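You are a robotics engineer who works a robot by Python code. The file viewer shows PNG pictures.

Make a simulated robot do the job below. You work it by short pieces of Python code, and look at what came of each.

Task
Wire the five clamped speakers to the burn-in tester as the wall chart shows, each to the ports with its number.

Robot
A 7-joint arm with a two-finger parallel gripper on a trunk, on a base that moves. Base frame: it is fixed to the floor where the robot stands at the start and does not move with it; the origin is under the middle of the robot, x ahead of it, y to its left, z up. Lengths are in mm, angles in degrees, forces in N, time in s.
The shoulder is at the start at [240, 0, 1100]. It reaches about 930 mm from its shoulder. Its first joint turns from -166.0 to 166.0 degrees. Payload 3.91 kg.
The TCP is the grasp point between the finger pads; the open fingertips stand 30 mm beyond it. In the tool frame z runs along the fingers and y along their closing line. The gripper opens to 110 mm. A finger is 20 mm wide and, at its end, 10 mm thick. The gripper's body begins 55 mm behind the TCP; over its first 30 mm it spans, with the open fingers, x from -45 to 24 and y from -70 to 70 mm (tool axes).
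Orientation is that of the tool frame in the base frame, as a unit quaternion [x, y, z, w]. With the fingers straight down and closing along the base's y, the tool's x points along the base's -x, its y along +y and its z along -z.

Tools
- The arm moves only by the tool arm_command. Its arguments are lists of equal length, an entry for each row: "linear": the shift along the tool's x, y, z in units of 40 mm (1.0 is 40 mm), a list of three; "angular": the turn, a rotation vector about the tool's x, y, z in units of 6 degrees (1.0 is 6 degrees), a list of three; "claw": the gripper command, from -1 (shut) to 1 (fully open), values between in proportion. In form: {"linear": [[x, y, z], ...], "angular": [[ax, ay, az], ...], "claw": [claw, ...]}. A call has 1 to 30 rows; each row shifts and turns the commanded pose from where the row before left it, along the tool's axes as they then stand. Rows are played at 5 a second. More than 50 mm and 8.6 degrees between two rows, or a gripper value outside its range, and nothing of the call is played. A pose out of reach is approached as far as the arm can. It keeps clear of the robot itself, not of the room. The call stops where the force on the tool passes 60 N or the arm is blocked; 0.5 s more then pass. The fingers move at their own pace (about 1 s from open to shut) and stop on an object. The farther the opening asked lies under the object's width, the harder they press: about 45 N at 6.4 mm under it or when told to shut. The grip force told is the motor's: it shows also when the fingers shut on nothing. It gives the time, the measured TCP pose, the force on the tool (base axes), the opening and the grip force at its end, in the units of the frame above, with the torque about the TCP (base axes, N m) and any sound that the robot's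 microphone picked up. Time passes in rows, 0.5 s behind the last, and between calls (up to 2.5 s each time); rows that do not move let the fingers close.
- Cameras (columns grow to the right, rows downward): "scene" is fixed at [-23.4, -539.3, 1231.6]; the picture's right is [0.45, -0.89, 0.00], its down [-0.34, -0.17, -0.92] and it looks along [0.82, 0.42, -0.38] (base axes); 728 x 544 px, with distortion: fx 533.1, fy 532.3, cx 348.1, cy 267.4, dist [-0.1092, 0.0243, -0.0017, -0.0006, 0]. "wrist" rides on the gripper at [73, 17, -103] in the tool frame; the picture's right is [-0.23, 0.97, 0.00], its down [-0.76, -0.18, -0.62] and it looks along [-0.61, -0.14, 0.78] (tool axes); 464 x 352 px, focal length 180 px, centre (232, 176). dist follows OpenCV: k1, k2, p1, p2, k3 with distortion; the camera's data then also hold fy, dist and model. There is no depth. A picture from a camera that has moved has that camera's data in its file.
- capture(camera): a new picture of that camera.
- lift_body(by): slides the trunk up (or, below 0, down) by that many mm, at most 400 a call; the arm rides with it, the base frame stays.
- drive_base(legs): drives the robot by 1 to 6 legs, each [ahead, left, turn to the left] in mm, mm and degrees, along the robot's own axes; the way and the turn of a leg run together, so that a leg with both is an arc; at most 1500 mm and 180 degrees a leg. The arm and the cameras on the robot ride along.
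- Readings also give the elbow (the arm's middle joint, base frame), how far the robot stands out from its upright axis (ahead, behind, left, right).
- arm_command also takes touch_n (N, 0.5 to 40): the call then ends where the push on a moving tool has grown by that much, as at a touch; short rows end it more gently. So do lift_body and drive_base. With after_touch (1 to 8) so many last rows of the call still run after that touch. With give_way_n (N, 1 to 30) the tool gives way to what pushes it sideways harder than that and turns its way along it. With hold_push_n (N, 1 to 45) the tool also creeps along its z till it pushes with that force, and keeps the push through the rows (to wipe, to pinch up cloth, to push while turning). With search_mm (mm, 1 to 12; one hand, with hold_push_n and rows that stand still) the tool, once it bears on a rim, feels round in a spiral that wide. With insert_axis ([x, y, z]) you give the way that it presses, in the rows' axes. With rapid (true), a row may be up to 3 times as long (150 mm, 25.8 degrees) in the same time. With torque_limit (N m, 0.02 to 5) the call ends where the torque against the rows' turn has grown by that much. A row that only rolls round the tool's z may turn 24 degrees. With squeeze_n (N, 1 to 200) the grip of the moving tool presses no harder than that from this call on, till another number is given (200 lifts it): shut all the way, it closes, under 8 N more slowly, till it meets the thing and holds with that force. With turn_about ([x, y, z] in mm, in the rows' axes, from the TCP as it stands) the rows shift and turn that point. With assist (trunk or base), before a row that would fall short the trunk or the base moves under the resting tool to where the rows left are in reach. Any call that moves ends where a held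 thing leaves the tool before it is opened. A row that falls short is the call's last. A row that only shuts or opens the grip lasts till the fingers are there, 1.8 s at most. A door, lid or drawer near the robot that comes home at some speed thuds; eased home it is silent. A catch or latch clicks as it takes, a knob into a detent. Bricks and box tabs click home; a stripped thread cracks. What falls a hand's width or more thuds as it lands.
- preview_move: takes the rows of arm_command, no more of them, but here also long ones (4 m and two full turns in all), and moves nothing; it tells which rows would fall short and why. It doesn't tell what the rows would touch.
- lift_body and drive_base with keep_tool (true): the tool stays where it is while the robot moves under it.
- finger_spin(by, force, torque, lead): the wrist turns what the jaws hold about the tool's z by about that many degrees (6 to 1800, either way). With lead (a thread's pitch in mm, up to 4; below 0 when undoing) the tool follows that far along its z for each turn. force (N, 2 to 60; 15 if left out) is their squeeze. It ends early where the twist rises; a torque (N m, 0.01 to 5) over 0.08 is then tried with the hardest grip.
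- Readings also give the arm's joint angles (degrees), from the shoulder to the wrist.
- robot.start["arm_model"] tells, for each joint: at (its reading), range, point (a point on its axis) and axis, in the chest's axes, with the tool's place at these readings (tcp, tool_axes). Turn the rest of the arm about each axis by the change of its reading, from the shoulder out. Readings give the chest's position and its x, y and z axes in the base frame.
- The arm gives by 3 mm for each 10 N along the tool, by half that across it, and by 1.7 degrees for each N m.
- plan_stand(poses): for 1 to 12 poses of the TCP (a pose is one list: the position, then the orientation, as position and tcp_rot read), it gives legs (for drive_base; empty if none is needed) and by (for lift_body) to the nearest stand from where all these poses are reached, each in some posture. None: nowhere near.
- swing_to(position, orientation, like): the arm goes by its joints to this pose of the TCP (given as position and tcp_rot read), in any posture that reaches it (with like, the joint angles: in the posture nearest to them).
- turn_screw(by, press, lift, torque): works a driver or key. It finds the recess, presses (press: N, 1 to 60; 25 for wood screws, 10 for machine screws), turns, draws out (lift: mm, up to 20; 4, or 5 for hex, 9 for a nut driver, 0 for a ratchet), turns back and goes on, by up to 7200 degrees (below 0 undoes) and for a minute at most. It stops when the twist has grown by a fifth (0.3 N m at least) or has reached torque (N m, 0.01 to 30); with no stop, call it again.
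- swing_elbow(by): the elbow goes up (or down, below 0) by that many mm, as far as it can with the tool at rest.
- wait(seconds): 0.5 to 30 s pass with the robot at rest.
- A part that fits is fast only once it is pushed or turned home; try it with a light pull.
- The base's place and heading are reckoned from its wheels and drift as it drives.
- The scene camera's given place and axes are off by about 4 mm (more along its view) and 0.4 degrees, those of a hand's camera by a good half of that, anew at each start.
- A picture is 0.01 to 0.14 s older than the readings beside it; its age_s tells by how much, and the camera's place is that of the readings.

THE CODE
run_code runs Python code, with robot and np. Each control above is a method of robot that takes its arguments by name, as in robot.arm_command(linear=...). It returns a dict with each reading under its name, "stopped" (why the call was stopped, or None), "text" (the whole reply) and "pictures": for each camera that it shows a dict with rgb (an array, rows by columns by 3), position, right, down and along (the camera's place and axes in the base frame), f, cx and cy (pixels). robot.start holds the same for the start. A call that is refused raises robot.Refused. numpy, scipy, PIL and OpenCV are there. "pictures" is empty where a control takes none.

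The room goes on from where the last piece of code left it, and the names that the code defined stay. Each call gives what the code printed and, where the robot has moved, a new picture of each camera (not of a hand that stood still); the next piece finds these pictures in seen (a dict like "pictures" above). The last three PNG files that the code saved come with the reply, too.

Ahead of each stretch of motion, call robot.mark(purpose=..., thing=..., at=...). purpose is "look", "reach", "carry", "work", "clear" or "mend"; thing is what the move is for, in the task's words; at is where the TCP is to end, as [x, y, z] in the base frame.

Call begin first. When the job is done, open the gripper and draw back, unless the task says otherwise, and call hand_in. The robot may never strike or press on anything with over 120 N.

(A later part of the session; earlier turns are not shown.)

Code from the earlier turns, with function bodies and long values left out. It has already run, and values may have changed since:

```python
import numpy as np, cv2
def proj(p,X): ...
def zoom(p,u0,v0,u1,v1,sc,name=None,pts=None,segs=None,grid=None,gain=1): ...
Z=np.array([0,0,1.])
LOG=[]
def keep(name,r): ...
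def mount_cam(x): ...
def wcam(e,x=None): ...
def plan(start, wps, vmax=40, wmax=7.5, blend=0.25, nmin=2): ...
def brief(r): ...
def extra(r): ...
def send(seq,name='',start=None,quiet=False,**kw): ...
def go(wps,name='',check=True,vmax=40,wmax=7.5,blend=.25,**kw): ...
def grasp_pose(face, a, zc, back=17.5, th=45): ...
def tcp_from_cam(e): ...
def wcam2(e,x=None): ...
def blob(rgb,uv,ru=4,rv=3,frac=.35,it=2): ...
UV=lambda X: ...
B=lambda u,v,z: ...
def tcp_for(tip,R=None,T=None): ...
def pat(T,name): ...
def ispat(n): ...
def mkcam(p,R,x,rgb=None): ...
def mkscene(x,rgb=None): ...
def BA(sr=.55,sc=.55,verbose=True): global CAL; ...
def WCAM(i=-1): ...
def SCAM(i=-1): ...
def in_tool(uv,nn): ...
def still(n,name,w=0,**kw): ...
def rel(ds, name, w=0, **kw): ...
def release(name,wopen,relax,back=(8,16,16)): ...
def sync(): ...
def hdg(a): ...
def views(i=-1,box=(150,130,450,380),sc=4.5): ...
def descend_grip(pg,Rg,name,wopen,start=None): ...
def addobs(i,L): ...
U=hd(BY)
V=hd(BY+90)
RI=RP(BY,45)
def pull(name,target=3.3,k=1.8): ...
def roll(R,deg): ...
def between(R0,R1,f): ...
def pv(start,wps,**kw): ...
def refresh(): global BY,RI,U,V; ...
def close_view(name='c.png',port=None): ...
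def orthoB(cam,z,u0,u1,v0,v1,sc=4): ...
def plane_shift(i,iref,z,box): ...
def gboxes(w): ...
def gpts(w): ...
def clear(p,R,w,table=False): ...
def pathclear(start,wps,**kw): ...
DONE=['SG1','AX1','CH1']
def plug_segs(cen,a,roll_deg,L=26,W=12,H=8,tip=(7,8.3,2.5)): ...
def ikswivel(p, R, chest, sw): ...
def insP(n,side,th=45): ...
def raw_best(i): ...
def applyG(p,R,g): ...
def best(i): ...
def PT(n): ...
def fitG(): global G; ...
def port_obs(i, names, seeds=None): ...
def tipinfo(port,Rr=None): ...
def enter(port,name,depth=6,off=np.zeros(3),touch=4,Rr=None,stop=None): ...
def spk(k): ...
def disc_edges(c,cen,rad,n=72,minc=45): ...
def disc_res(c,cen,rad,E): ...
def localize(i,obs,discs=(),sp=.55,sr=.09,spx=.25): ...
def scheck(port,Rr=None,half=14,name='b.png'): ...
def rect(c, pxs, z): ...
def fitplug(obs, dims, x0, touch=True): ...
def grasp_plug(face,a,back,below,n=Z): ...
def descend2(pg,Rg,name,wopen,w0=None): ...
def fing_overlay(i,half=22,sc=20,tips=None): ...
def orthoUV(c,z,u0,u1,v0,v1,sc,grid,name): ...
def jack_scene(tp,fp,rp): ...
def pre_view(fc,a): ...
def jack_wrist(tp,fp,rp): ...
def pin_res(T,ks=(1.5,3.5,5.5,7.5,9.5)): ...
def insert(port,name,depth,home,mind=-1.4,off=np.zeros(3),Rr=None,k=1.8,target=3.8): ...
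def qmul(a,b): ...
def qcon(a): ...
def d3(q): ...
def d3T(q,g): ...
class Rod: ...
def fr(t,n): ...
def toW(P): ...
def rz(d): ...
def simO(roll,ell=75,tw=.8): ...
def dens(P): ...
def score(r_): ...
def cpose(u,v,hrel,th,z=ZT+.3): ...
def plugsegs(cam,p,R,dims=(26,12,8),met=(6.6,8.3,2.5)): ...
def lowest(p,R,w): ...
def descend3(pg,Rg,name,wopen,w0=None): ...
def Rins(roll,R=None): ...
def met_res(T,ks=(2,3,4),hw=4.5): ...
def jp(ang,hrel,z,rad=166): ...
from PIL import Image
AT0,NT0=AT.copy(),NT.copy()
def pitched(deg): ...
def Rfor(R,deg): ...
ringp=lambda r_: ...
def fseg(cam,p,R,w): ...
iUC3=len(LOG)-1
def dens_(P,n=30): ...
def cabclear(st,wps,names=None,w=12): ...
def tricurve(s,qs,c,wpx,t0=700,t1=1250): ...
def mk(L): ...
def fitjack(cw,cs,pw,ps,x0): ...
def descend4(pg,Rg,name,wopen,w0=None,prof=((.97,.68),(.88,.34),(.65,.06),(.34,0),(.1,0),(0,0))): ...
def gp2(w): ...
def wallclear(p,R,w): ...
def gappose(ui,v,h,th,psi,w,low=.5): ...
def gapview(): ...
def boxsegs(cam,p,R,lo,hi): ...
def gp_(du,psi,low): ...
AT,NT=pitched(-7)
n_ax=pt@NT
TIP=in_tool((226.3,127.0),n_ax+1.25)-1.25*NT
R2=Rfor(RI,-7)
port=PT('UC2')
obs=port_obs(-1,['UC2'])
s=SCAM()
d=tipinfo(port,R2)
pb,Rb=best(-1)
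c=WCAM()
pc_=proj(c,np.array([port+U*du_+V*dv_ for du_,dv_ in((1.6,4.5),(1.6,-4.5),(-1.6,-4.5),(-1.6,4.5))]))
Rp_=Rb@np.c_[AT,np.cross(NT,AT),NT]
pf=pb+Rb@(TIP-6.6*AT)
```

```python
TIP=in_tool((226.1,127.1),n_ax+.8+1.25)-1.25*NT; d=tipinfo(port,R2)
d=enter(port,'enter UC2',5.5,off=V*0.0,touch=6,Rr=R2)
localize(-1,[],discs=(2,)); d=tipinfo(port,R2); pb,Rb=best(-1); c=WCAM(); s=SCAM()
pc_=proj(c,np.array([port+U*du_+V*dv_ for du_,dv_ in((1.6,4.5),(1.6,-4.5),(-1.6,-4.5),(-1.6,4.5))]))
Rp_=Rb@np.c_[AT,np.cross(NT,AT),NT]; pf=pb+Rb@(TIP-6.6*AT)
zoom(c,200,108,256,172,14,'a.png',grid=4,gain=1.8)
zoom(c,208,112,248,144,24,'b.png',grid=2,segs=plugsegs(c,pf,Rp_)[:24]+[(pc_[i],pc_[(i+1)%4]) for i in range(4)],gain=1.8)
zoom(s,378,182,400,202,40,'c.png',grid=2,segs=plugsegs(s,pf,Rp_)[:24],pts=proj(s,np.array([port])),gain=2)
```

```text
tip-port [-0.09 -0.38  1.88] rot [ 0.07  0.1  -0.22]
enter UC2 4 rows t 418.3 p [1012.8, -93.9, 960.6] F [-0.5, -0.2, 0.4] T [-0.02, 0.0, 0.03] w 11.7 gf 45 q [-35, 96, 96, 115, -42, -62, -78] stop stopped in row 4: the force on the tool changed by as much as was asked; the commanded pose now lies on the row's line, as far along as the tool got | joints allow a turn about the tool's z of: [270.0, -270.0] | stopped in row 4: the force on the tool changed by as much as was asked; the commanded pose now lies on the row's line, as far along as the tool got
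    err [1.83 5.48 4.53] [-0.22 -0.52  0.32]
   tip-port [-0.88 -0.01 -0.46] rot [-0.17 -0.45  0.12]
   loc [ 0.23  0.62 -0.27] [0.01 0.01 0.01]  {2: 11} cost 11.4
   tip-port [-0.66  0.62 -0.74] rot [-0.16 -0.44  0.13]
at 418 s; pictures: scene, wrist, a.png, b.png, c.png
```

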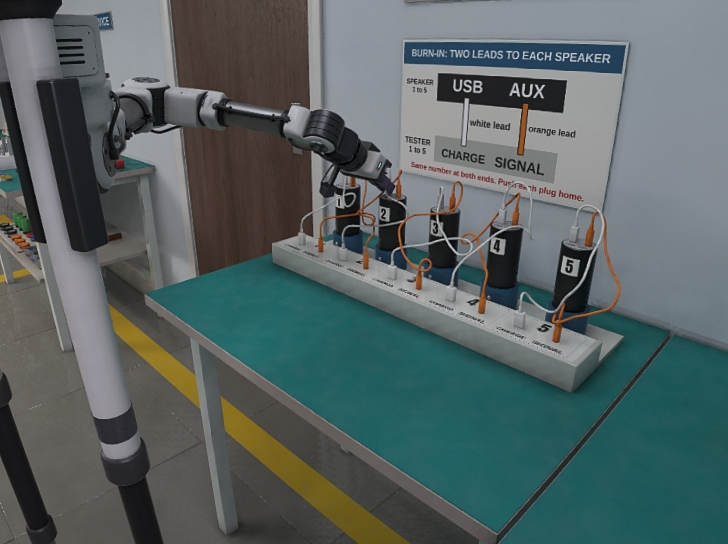

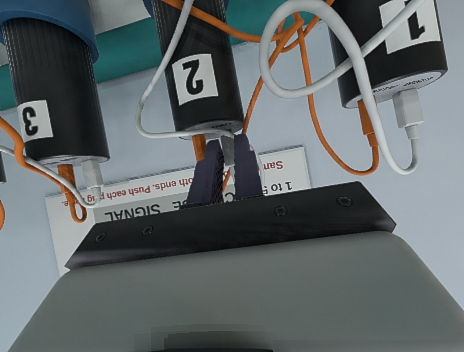

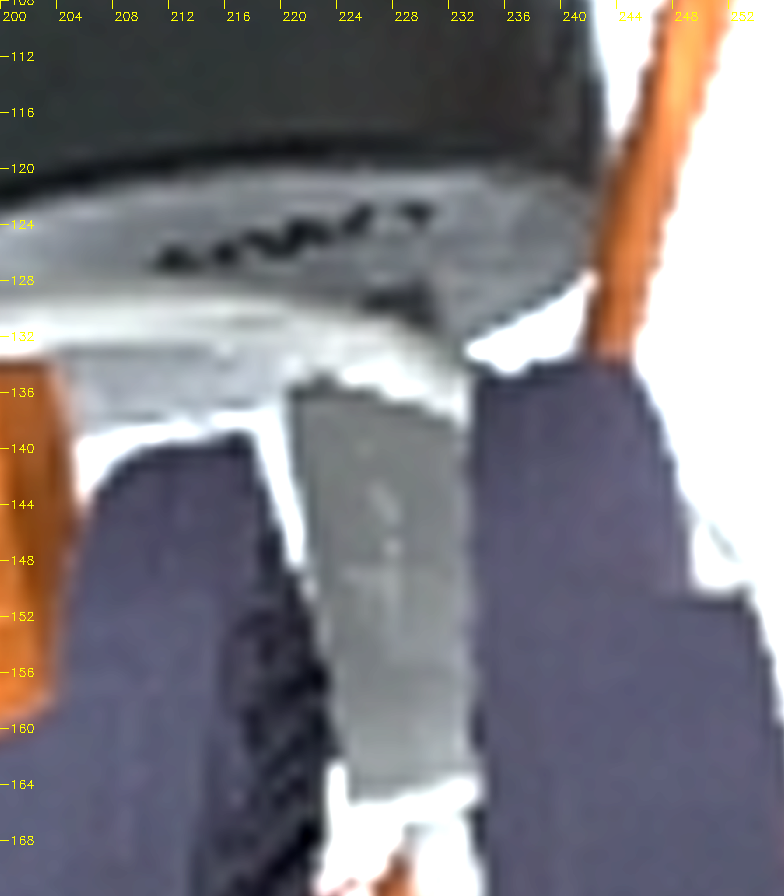

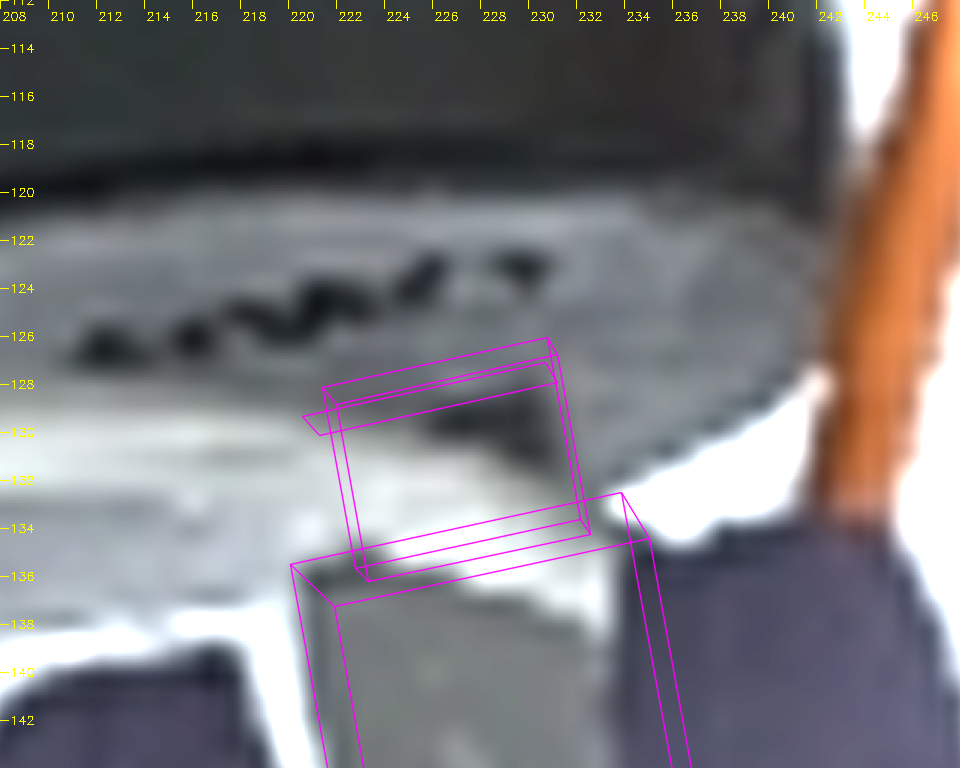

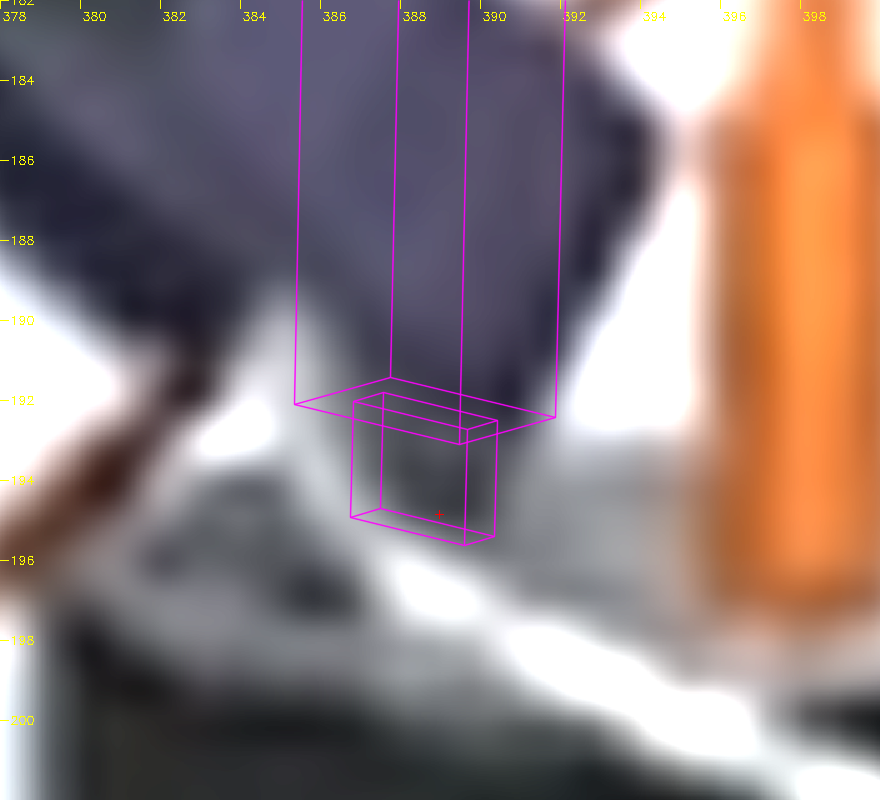

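```python
r=still(7,'push UC2',hold_push_n=18,insert_axis=AT.tolist()); d=tipinfo(port,R2)
if 'snap' in r['text']:
    r=pull('pull UC2',4.2,1.8); tipinfo(port,R2)
c=WCAM(); zoom(c,190,108,266,176,12,'a.png',grid=4,gain=1.6); scheck(port,R2,half=14)
```

```text
push UC2 t 419.9 p [1011.3, -94.3, 953.4] F [-1.2, 2.5, 16.7] T [-0.09, -0.38, 0.06] w 11.7 gf 45 q [-35, 95, 97, 115, -39, -62, -79] stop None | mean force: [-1.68, 1.65, 11.55] | joints allow a turn about the tool's z of: [280.0, -160.0] | heard: snap
   tip-port [-1.    0.78 -5.79] rot [-0.28 -1.43  0.25]
pull UC2 t 420.9 p [1012.2, -93.7, 954.9] F [-2.7, -0.4, -5.2] T [0.03, 0.2, -0.03] w 11.7 gf 45 q [-35, 95, 96, 115, -42, -62, -78] stop None | mean force: [-2.31, -0.31, -4.34] | joints allow a turn about the tool's z of: [270.0, -270.0]
   tip-port [-1.7   0.35 -5.63] rot [-0.2   0.26  0.14]
   scene tip [388.28 197.43] port [388.97 194.84] per U,V,Z [[0.3, -0.08], [-0.34, -0.09], [0.01, -0.44]]
at 421 s; pictures: scene, wrist, a.png, b.png
```

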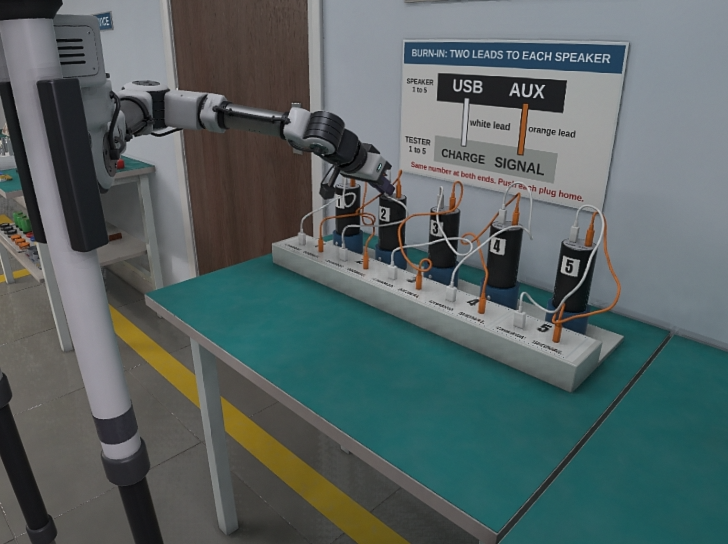

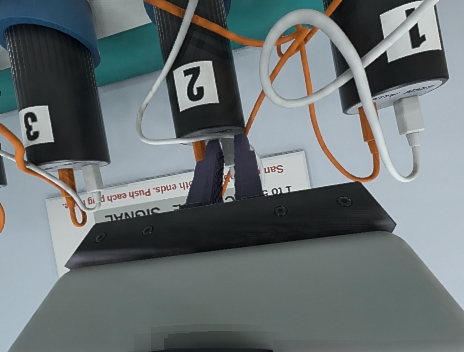

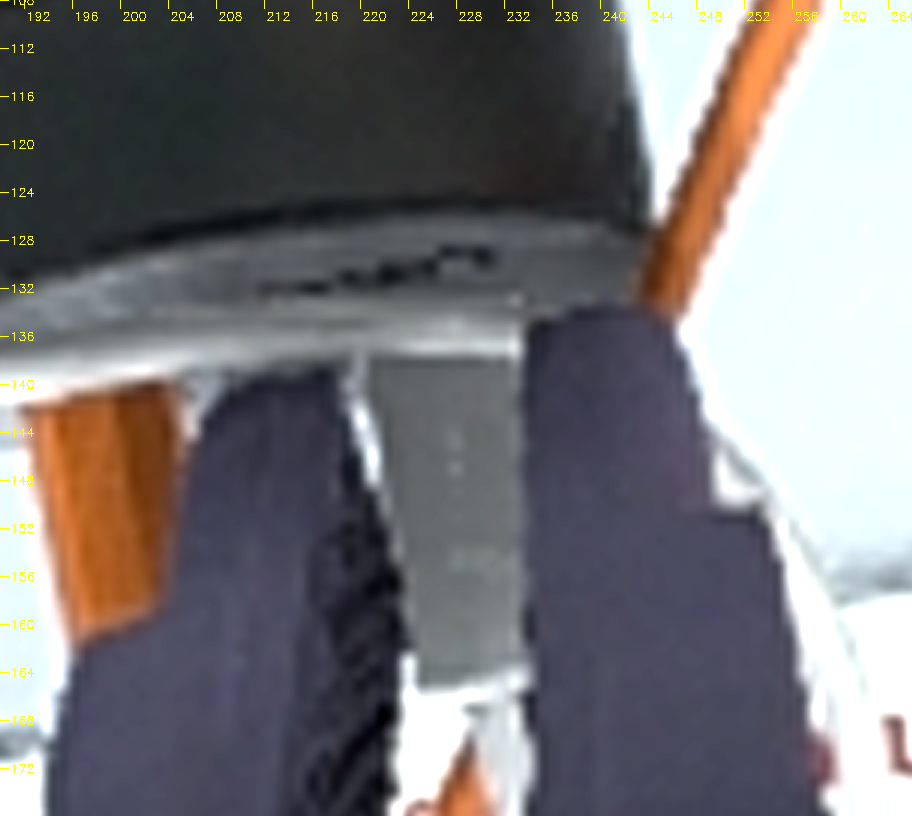

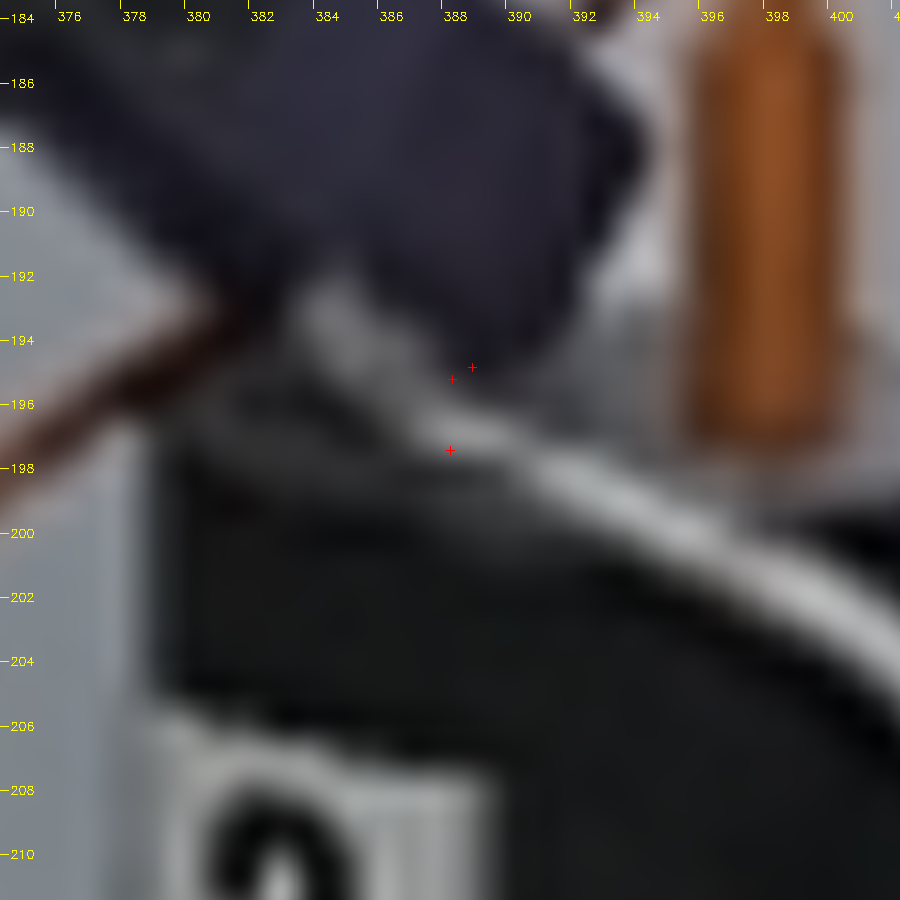

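```python
r=release('white lead 2, small plug',16.5,2.3,back=(8,18,22)); DONE.append('UC2')
c=WCAM(); s=SCAM(); zoom(c,170,80,290,190,8,'a.png',grid=10,gain=1.5); zoom(s,345,150,425,240,11,'b.png',grid=5,gain=1.3)
```

```text
release t 422.6 p [977.3, -81.1, 984.6] F [0.0, 0.5, 0.9] T [0.01, 0.04, 0.05] w 16.6 gf 0 q [-39, 99, 93, 122, -44, -66, -79] stop None | joints allow a turn about the tool's z of: [270.0, -260.0]
at 423 s; pictures: scene, wrist, a.png, b.png
```

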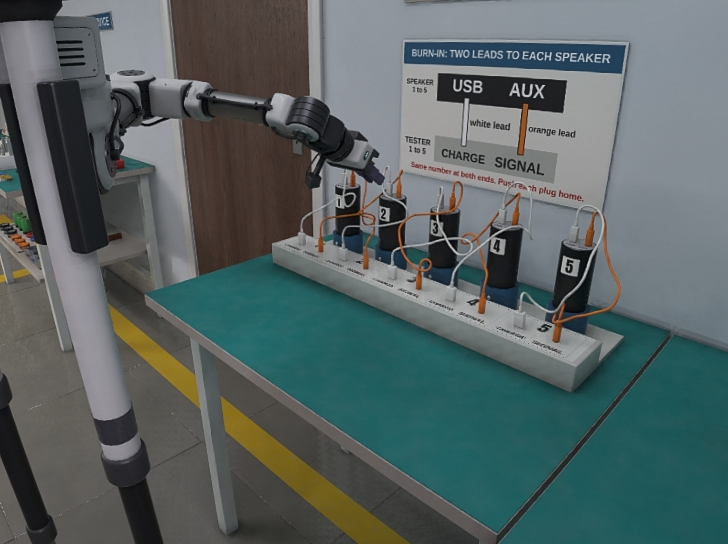

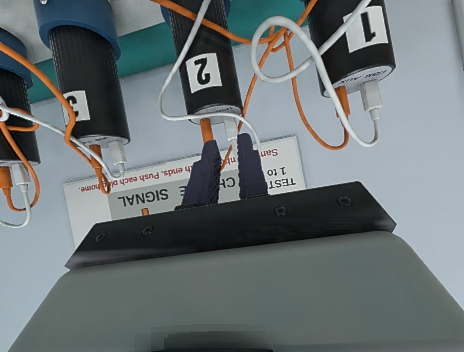

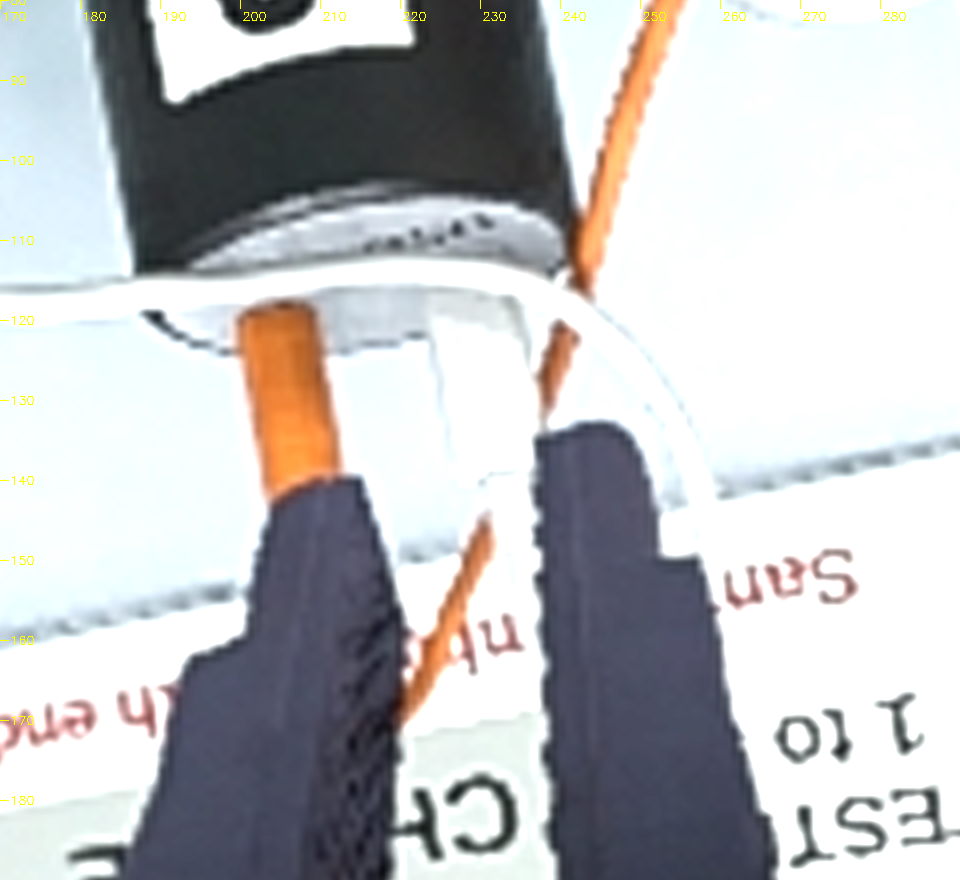

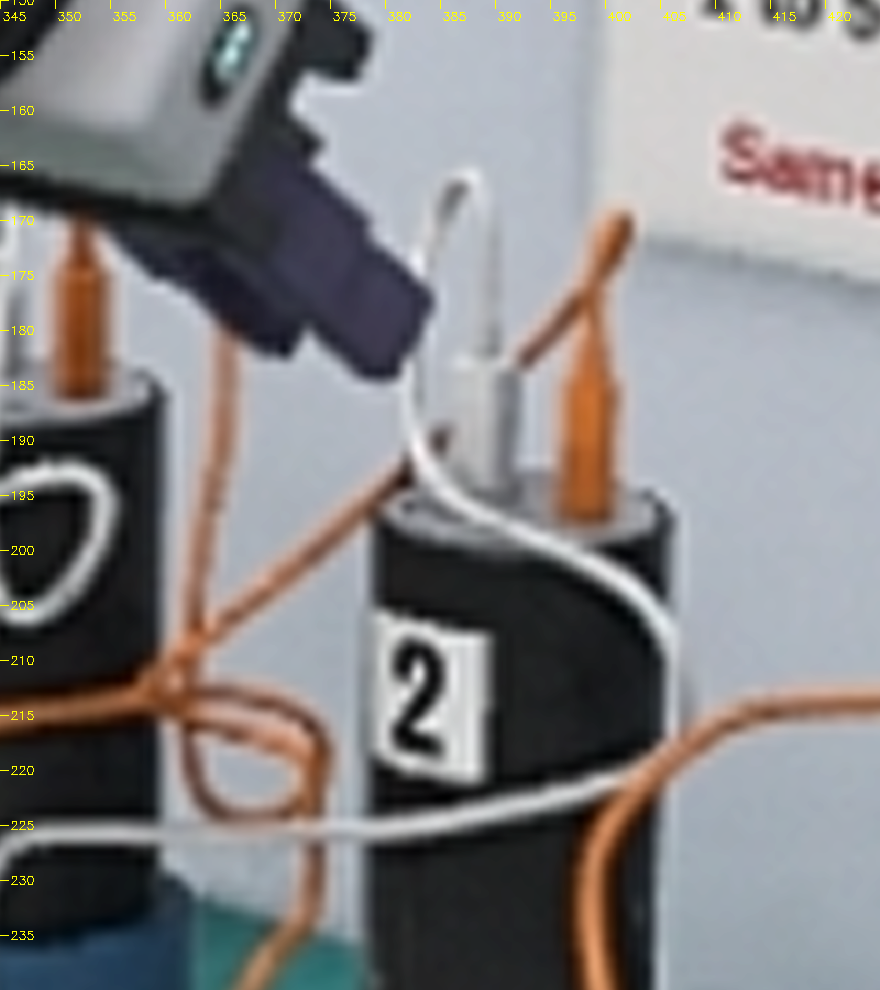

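```python
AT,NT=AT0.copy(),NT0.copy()
sync(); pb,Rb=best(-1); print(UV(pb))
wps=[(pb-Rb[:,2]*45,Rb,40),(B(845,205,1085),RI,110)]
pc=pathclear((pb,Rb,16.5),wps); pr_=pv((pb,Rb,16.5),wps); print(pc,pr_)
if 'every row' in pr_[1]:
    robot.mark(purpose='clear',thing='the wired speakers',at=wps[-1][0].round().tolist())
    r=go(wps,'retreat')
    s=SCAM(); zoom(s,285,140,470,310,7,'a.png',gain=1.25); zoom(s,420,165,640,360,6,'b.png',gain=1.25)
    Image.fromarray(WCAM()['rgb']).resize((1392,1056),Image.LANCZOS).save('c.png')
```

```text
[950.28 230.67 984.84]
(7, 0, (45.9, 'AX2', np.str_('tipL'))) (7, 'every row is in reach')
retreat 7 rows t 424.5 p [868.3, -72.3, 1082.4] F [0.6, 0.0, 0.3] T [0.0, 0.01, 0.0] w 110.0 gf 0 q [-44, 108, 74, 134, -70, -77, -79] stop None | joints allow a turn about the tool's z of: [250.0, -110.0]
    err [ 2.18  4.39 -2.6 ] [-0.2  -0.25  0.44]
at 424 s; pictures: scene, wrist, a.png, b.png, c.png
```

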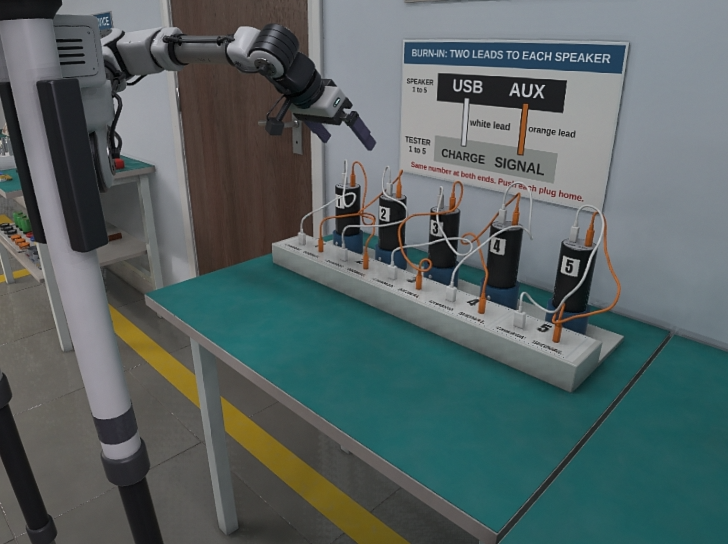

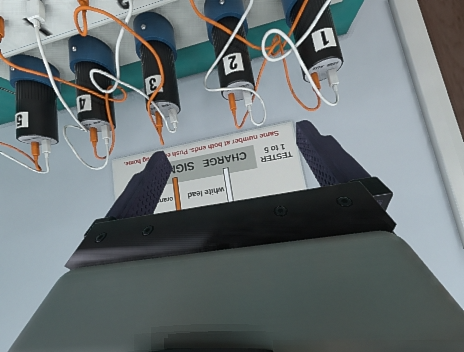

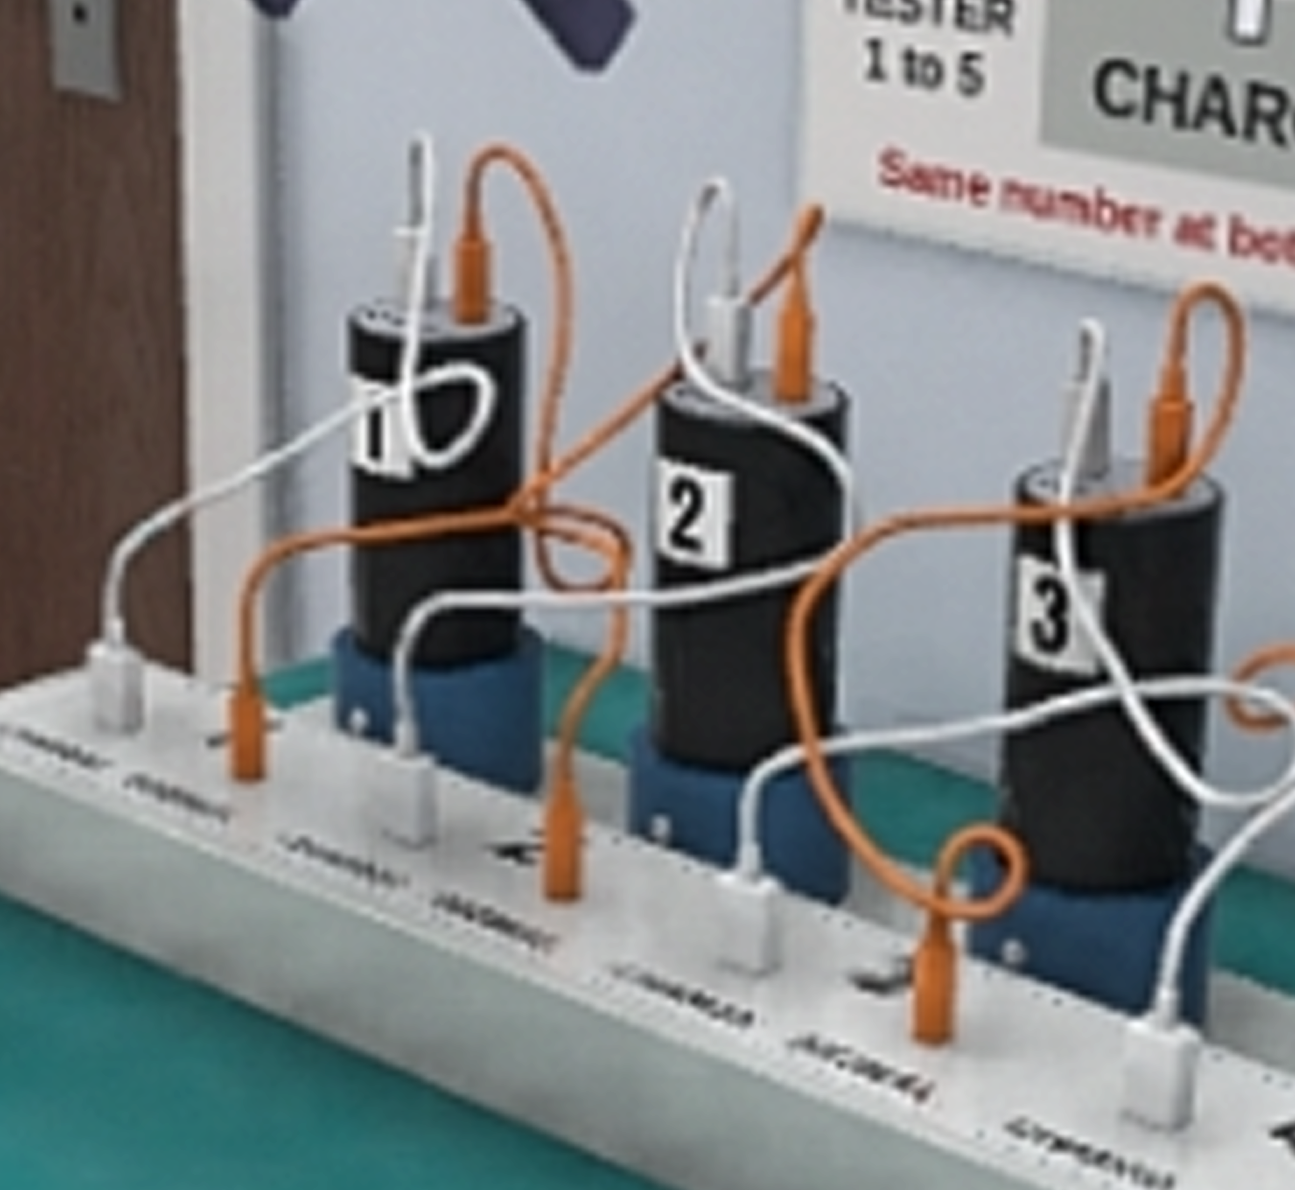

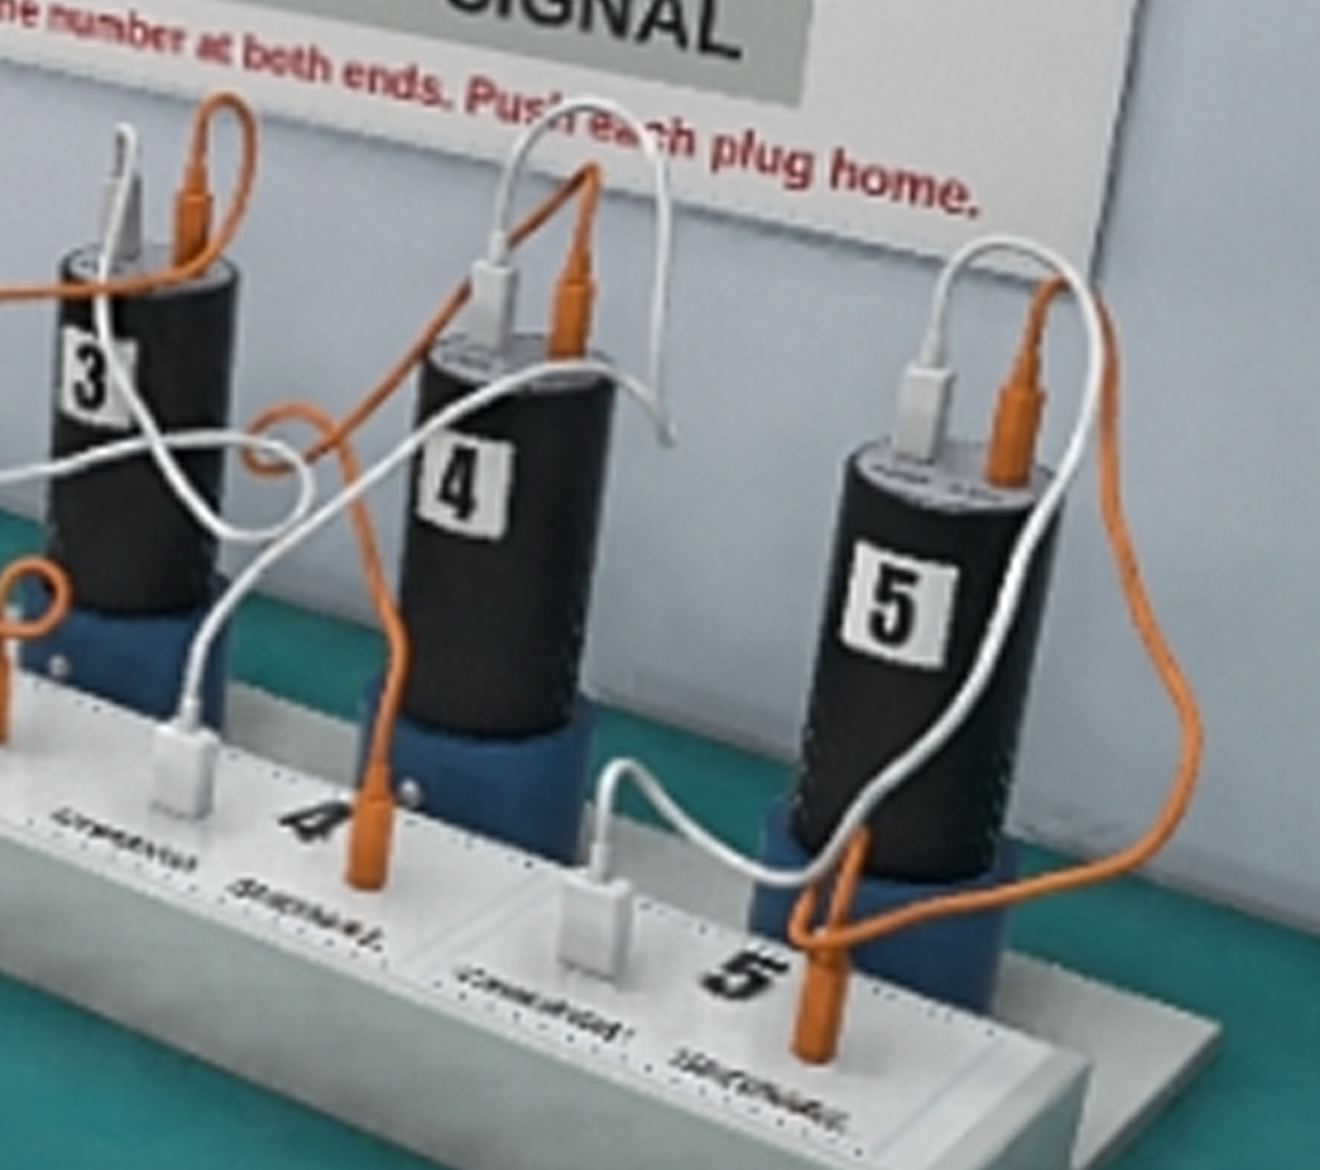

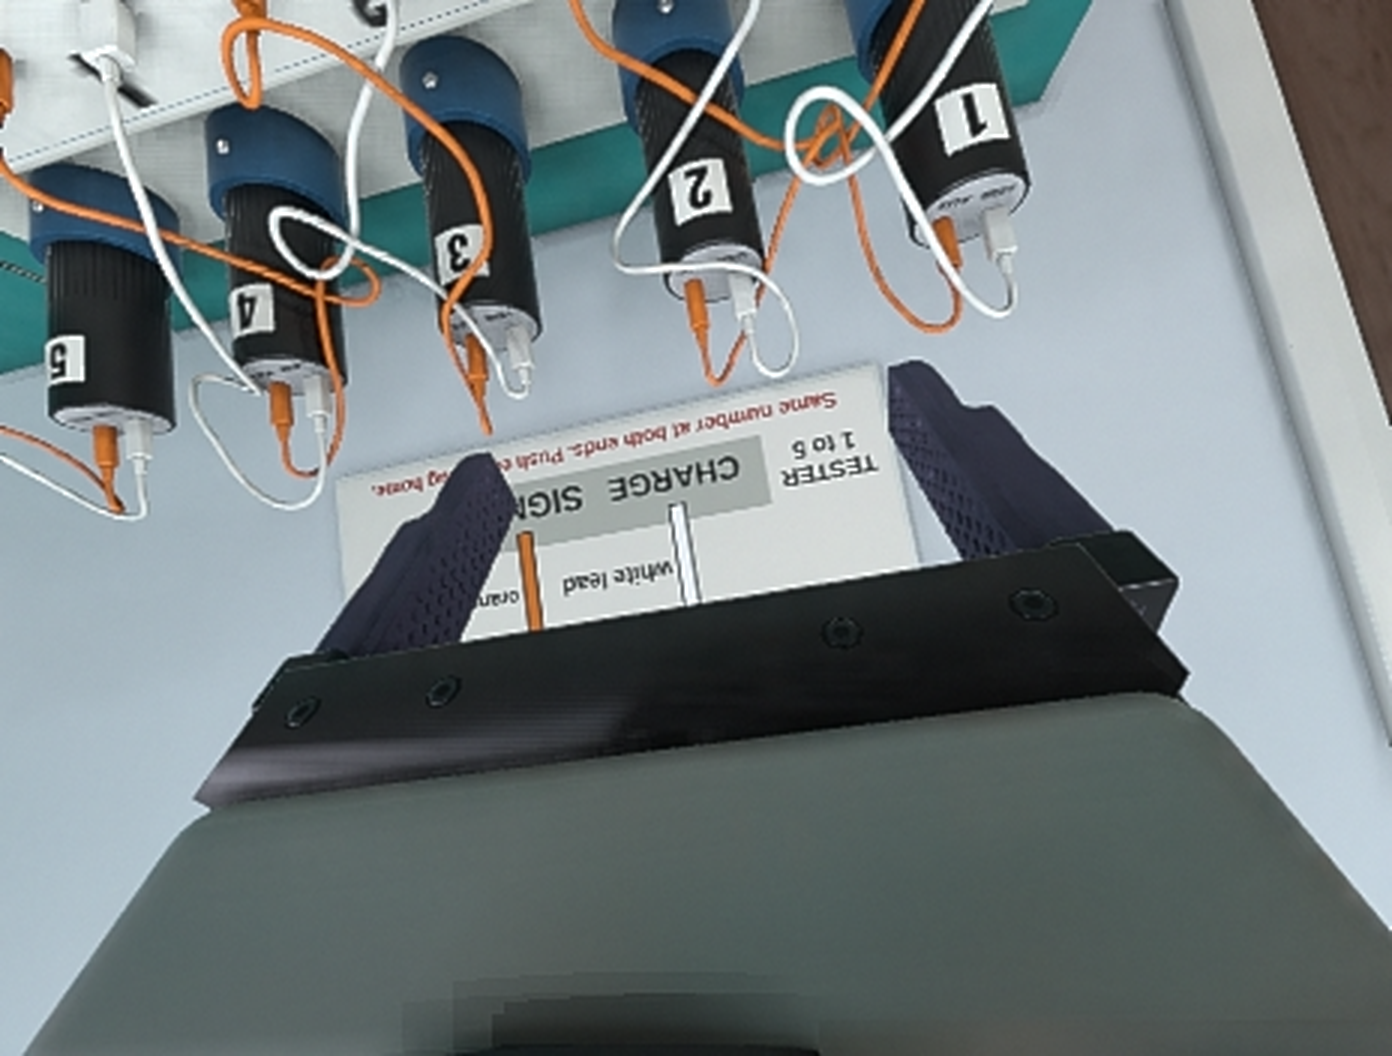

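```python
s=SCAM(); ims=[robot.capture(camera='scene')['pictures']['scene']['rgb'].astype(float) for _ in range(4)]
s=dict(s); s['rgb']=np.clip(np.mean(ims,0)*1.25,0,255).astype(np.uint8)
rows=[]
for kind,(L_,W_,H_) in (('UC',(26,12,8)),('AX',(28,7.5,7.5)),('CH',(26,17,8.5)),('SG',(28,7.5,7.5))):
    row=[]
    for k in range(1,6):
        p_=PT(kind+str(k)); q=proj(s,p_+Z*14); sg=[]
        for z_ in (0,L_):
            cs_=proj(s,np.array([p_+Z*z_+U*a_*H_/2+V*b_*W_/2 for a_,b_ in((1,1),(1,-1),(-1,-1),(-1,1))])); sg+=[(cs_[i],cs_[(i+1)%4]) for i in range(4)]
        x0_,y0_=int(round(q[0]))-10,int(round(q[1]))-13
        zoom(s,x0_,y0_,x0_+20,y0_+26,12,'t.png',segs=sg); row.append(np.array(Image.open('t.png').convert('RGB'))[:312,:240])
    rows.append(np.hstack(row))
import os; os.remove('t.png')
Image.fromarray(np.vstack(rows)).save('a.png'); print(sorted(DONE),len(set(DONE)))
```

```text
['AX1', 'AX2', 'AX3', 'AX4', 'AX5', 'CH1', 'CH2', 'CH3', 'CH4', 'CH5', 'SG1', 'SG2', 'SG3', 'SG4', 'SG5', 'UC1', 'UC2', 'UC3', 'UC4', 'UC5'] 20
at 424 s; pictures: a.png
```

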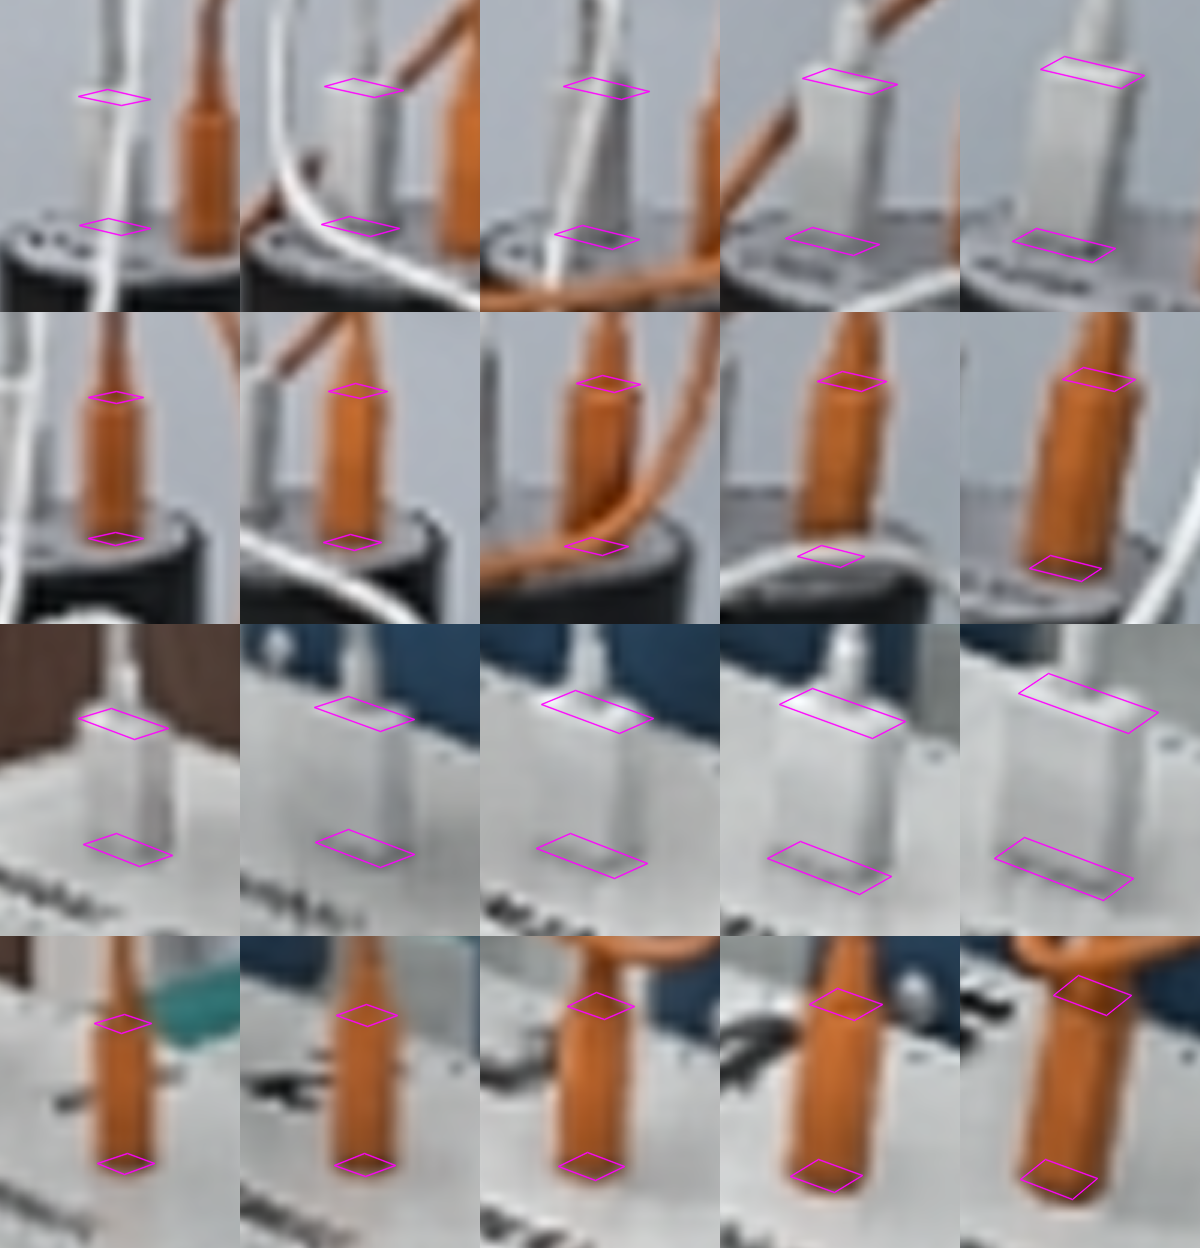

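```python
tiles=[]
for i,nm,k in ((174,'UC3',3),(len(LOG)-1,'UC3',3),(len(LOG)-2,'UC2',2)):
    c=WCAM(i); p_=PT(nm); q=proj(c,p_+Z*14); sg=[]
    C_=[proj(c,np.array([p_+Z*z_+U*a_*4+V*b_*6 for a_,b_ in((1,1),(1,-1),(-1,-1),(-1,1))])) for z_ in (0,26)]
    sg=[(cs_[2],cs_[3]) for cs_ in C_]+[(C_[0][j],C_[1][j]) for j in (2,3)]
    h=24 if i!=len(LOG)-1 else 16
    x0_,y0_=int(q[0])-h*3//4,int(q[1])-h; col=[]
    for sg_ in (None,sg):
        zoom(c,x0_,y0_,x0_+h*3//2,y0_+2*h,264/h,'t.png',segs=sg_); col.append(np.array(Image.open('t.png').convert('RGB'))[:528,:396])
    tiles.append(np.vstack(col))
os.remove('t.png'); Image.fromarray(np.hstack(tiles)).save('a.png')
```

```text
at 424 s; pictures: a.png
```

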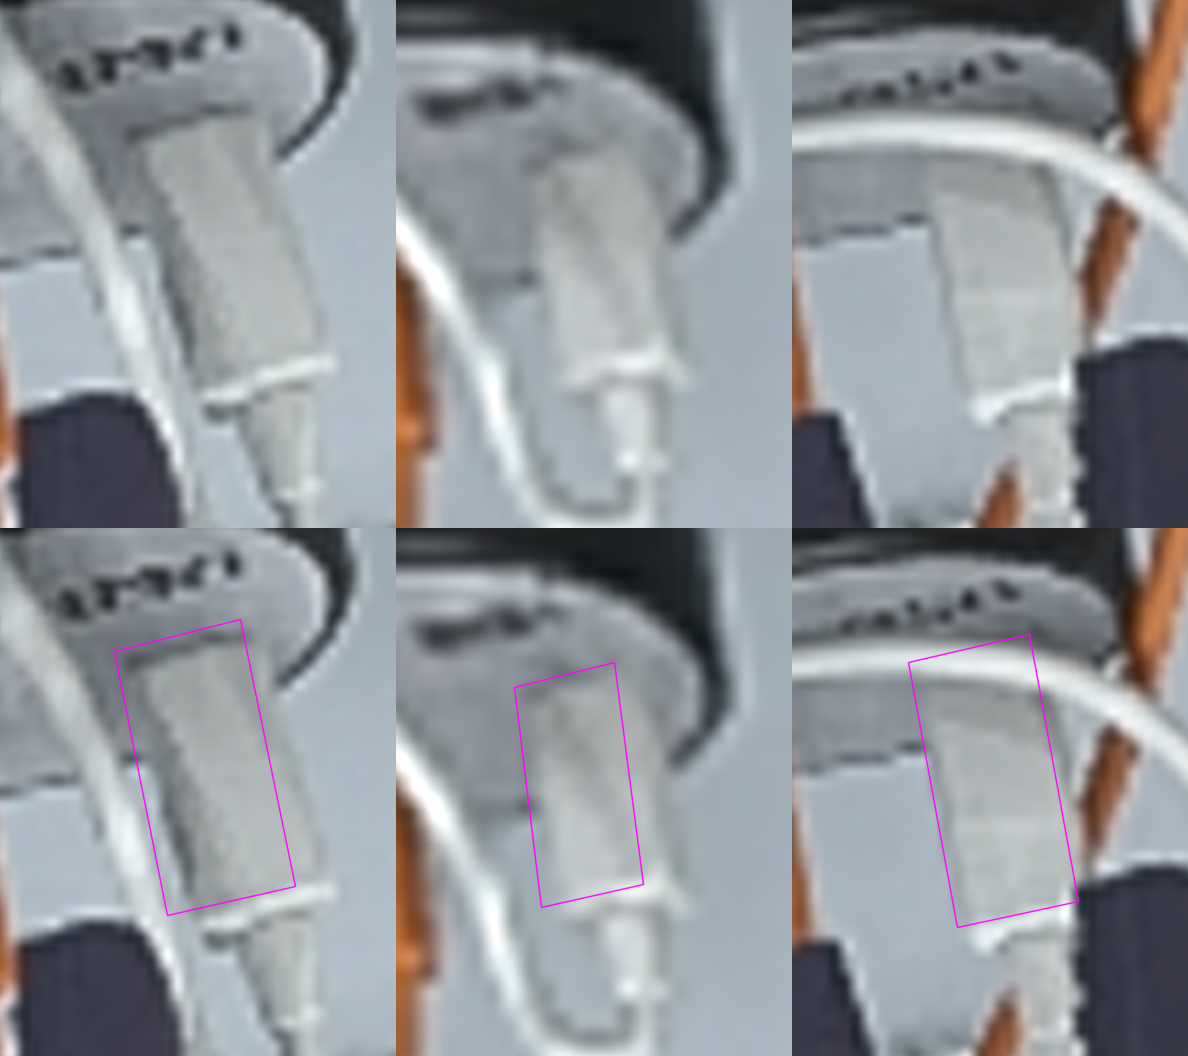

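```python
tiles=[]
p_=PT('UC3')
for i in (iUC3,166,168,169,174,len(LOG)-1):
    s_=SCAM(i); q=proj(s_,p_+Z*18); x0_,y0_=int(round(q[0]))-9,int(round(q[1]))-16
    C_=[proj(s_,np.array([p_+Z*z_+U*a_*4+V*b_*6 for a_,b_ in((1,1),(1,-1),(-1,-1),(-1,1))])) for z_ in (0,26)]
    zoom(s_,x0_,y0_,x0_+18,y0_+30,13,'t.png',gain=1.4,pts=np.array([C_[1][1],C_[1][3],C_[0][1],C_[0][3]])); tiles.append(np.array(Image.open('t.png').convert('RGB'))[:390,:234])
Image.fromarray(np.hstack(tiles)).save('a.png')
rows=[]
for items in ([(161,'UC3'),(166,'UC3'),(169,'UC3'),(171,'UC3'),(174,'UC3'),(len(LOG)-4,'UC3')],[(169,'UC4'),(174,'UC4'),(174,'UC5'),(166,'UC1'),(len(LOG)-2,'UC1'),(len(LOG)-2,'UC3')]):
    tiles=[]
    for i,nm in items:
        c=WCAM(i); p_=PT(nm); q=proj(c,p_+Z*14); C_=[proj(c,np.array([p_+Z*z_+U*a_*4+V*b_*6 for a_,b_ in((1,1),(1,-1),(-1,-1),(-1,1))])) for z_ in (0,26)]
        x0_,y0_=int(q[0])-15,int(q[1])-25
        zoom(c,x0_,y0_,x0_+30,y0_+50,8,'t.png',gain=1.2,pts=np.array([C_[1][2],C_[1][3],C_[0][2],C_[0][3]])); t_=np.array(Image.open('t.png').convert('RGB'))[:400,:240]; T_=np.zeros((400,240,3),np.uint8); T_[:t_.shape[0],:t_.shape[1]]=t_; tiles.append(T_)
    rows.append(np.hstack(tiles))
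os.remove('t.png'); Image.fromarray(np.vstack(rows)).save('b.png')
print([(i,LOG[i]['name'],[l for l in LOG[i]['r']['text'].split('\n') if 'heard' in l]) for i in range(138,len(LOG)) if 'heard' in LOG[i]['r']['text']])
```

```text
[(139, 'push UC3', ['heard: snap']), (147, 'push SG3', ['heard: snap']), (156, 'push CH2', ['heard: snap']), (163, 'push AX2', ['heard: snap']), (172, 'push AX3', ['heard: snap']), (184, 'push UC2', ['heard: snap'])]
at 424 s; pictures: a.png, b.png
```

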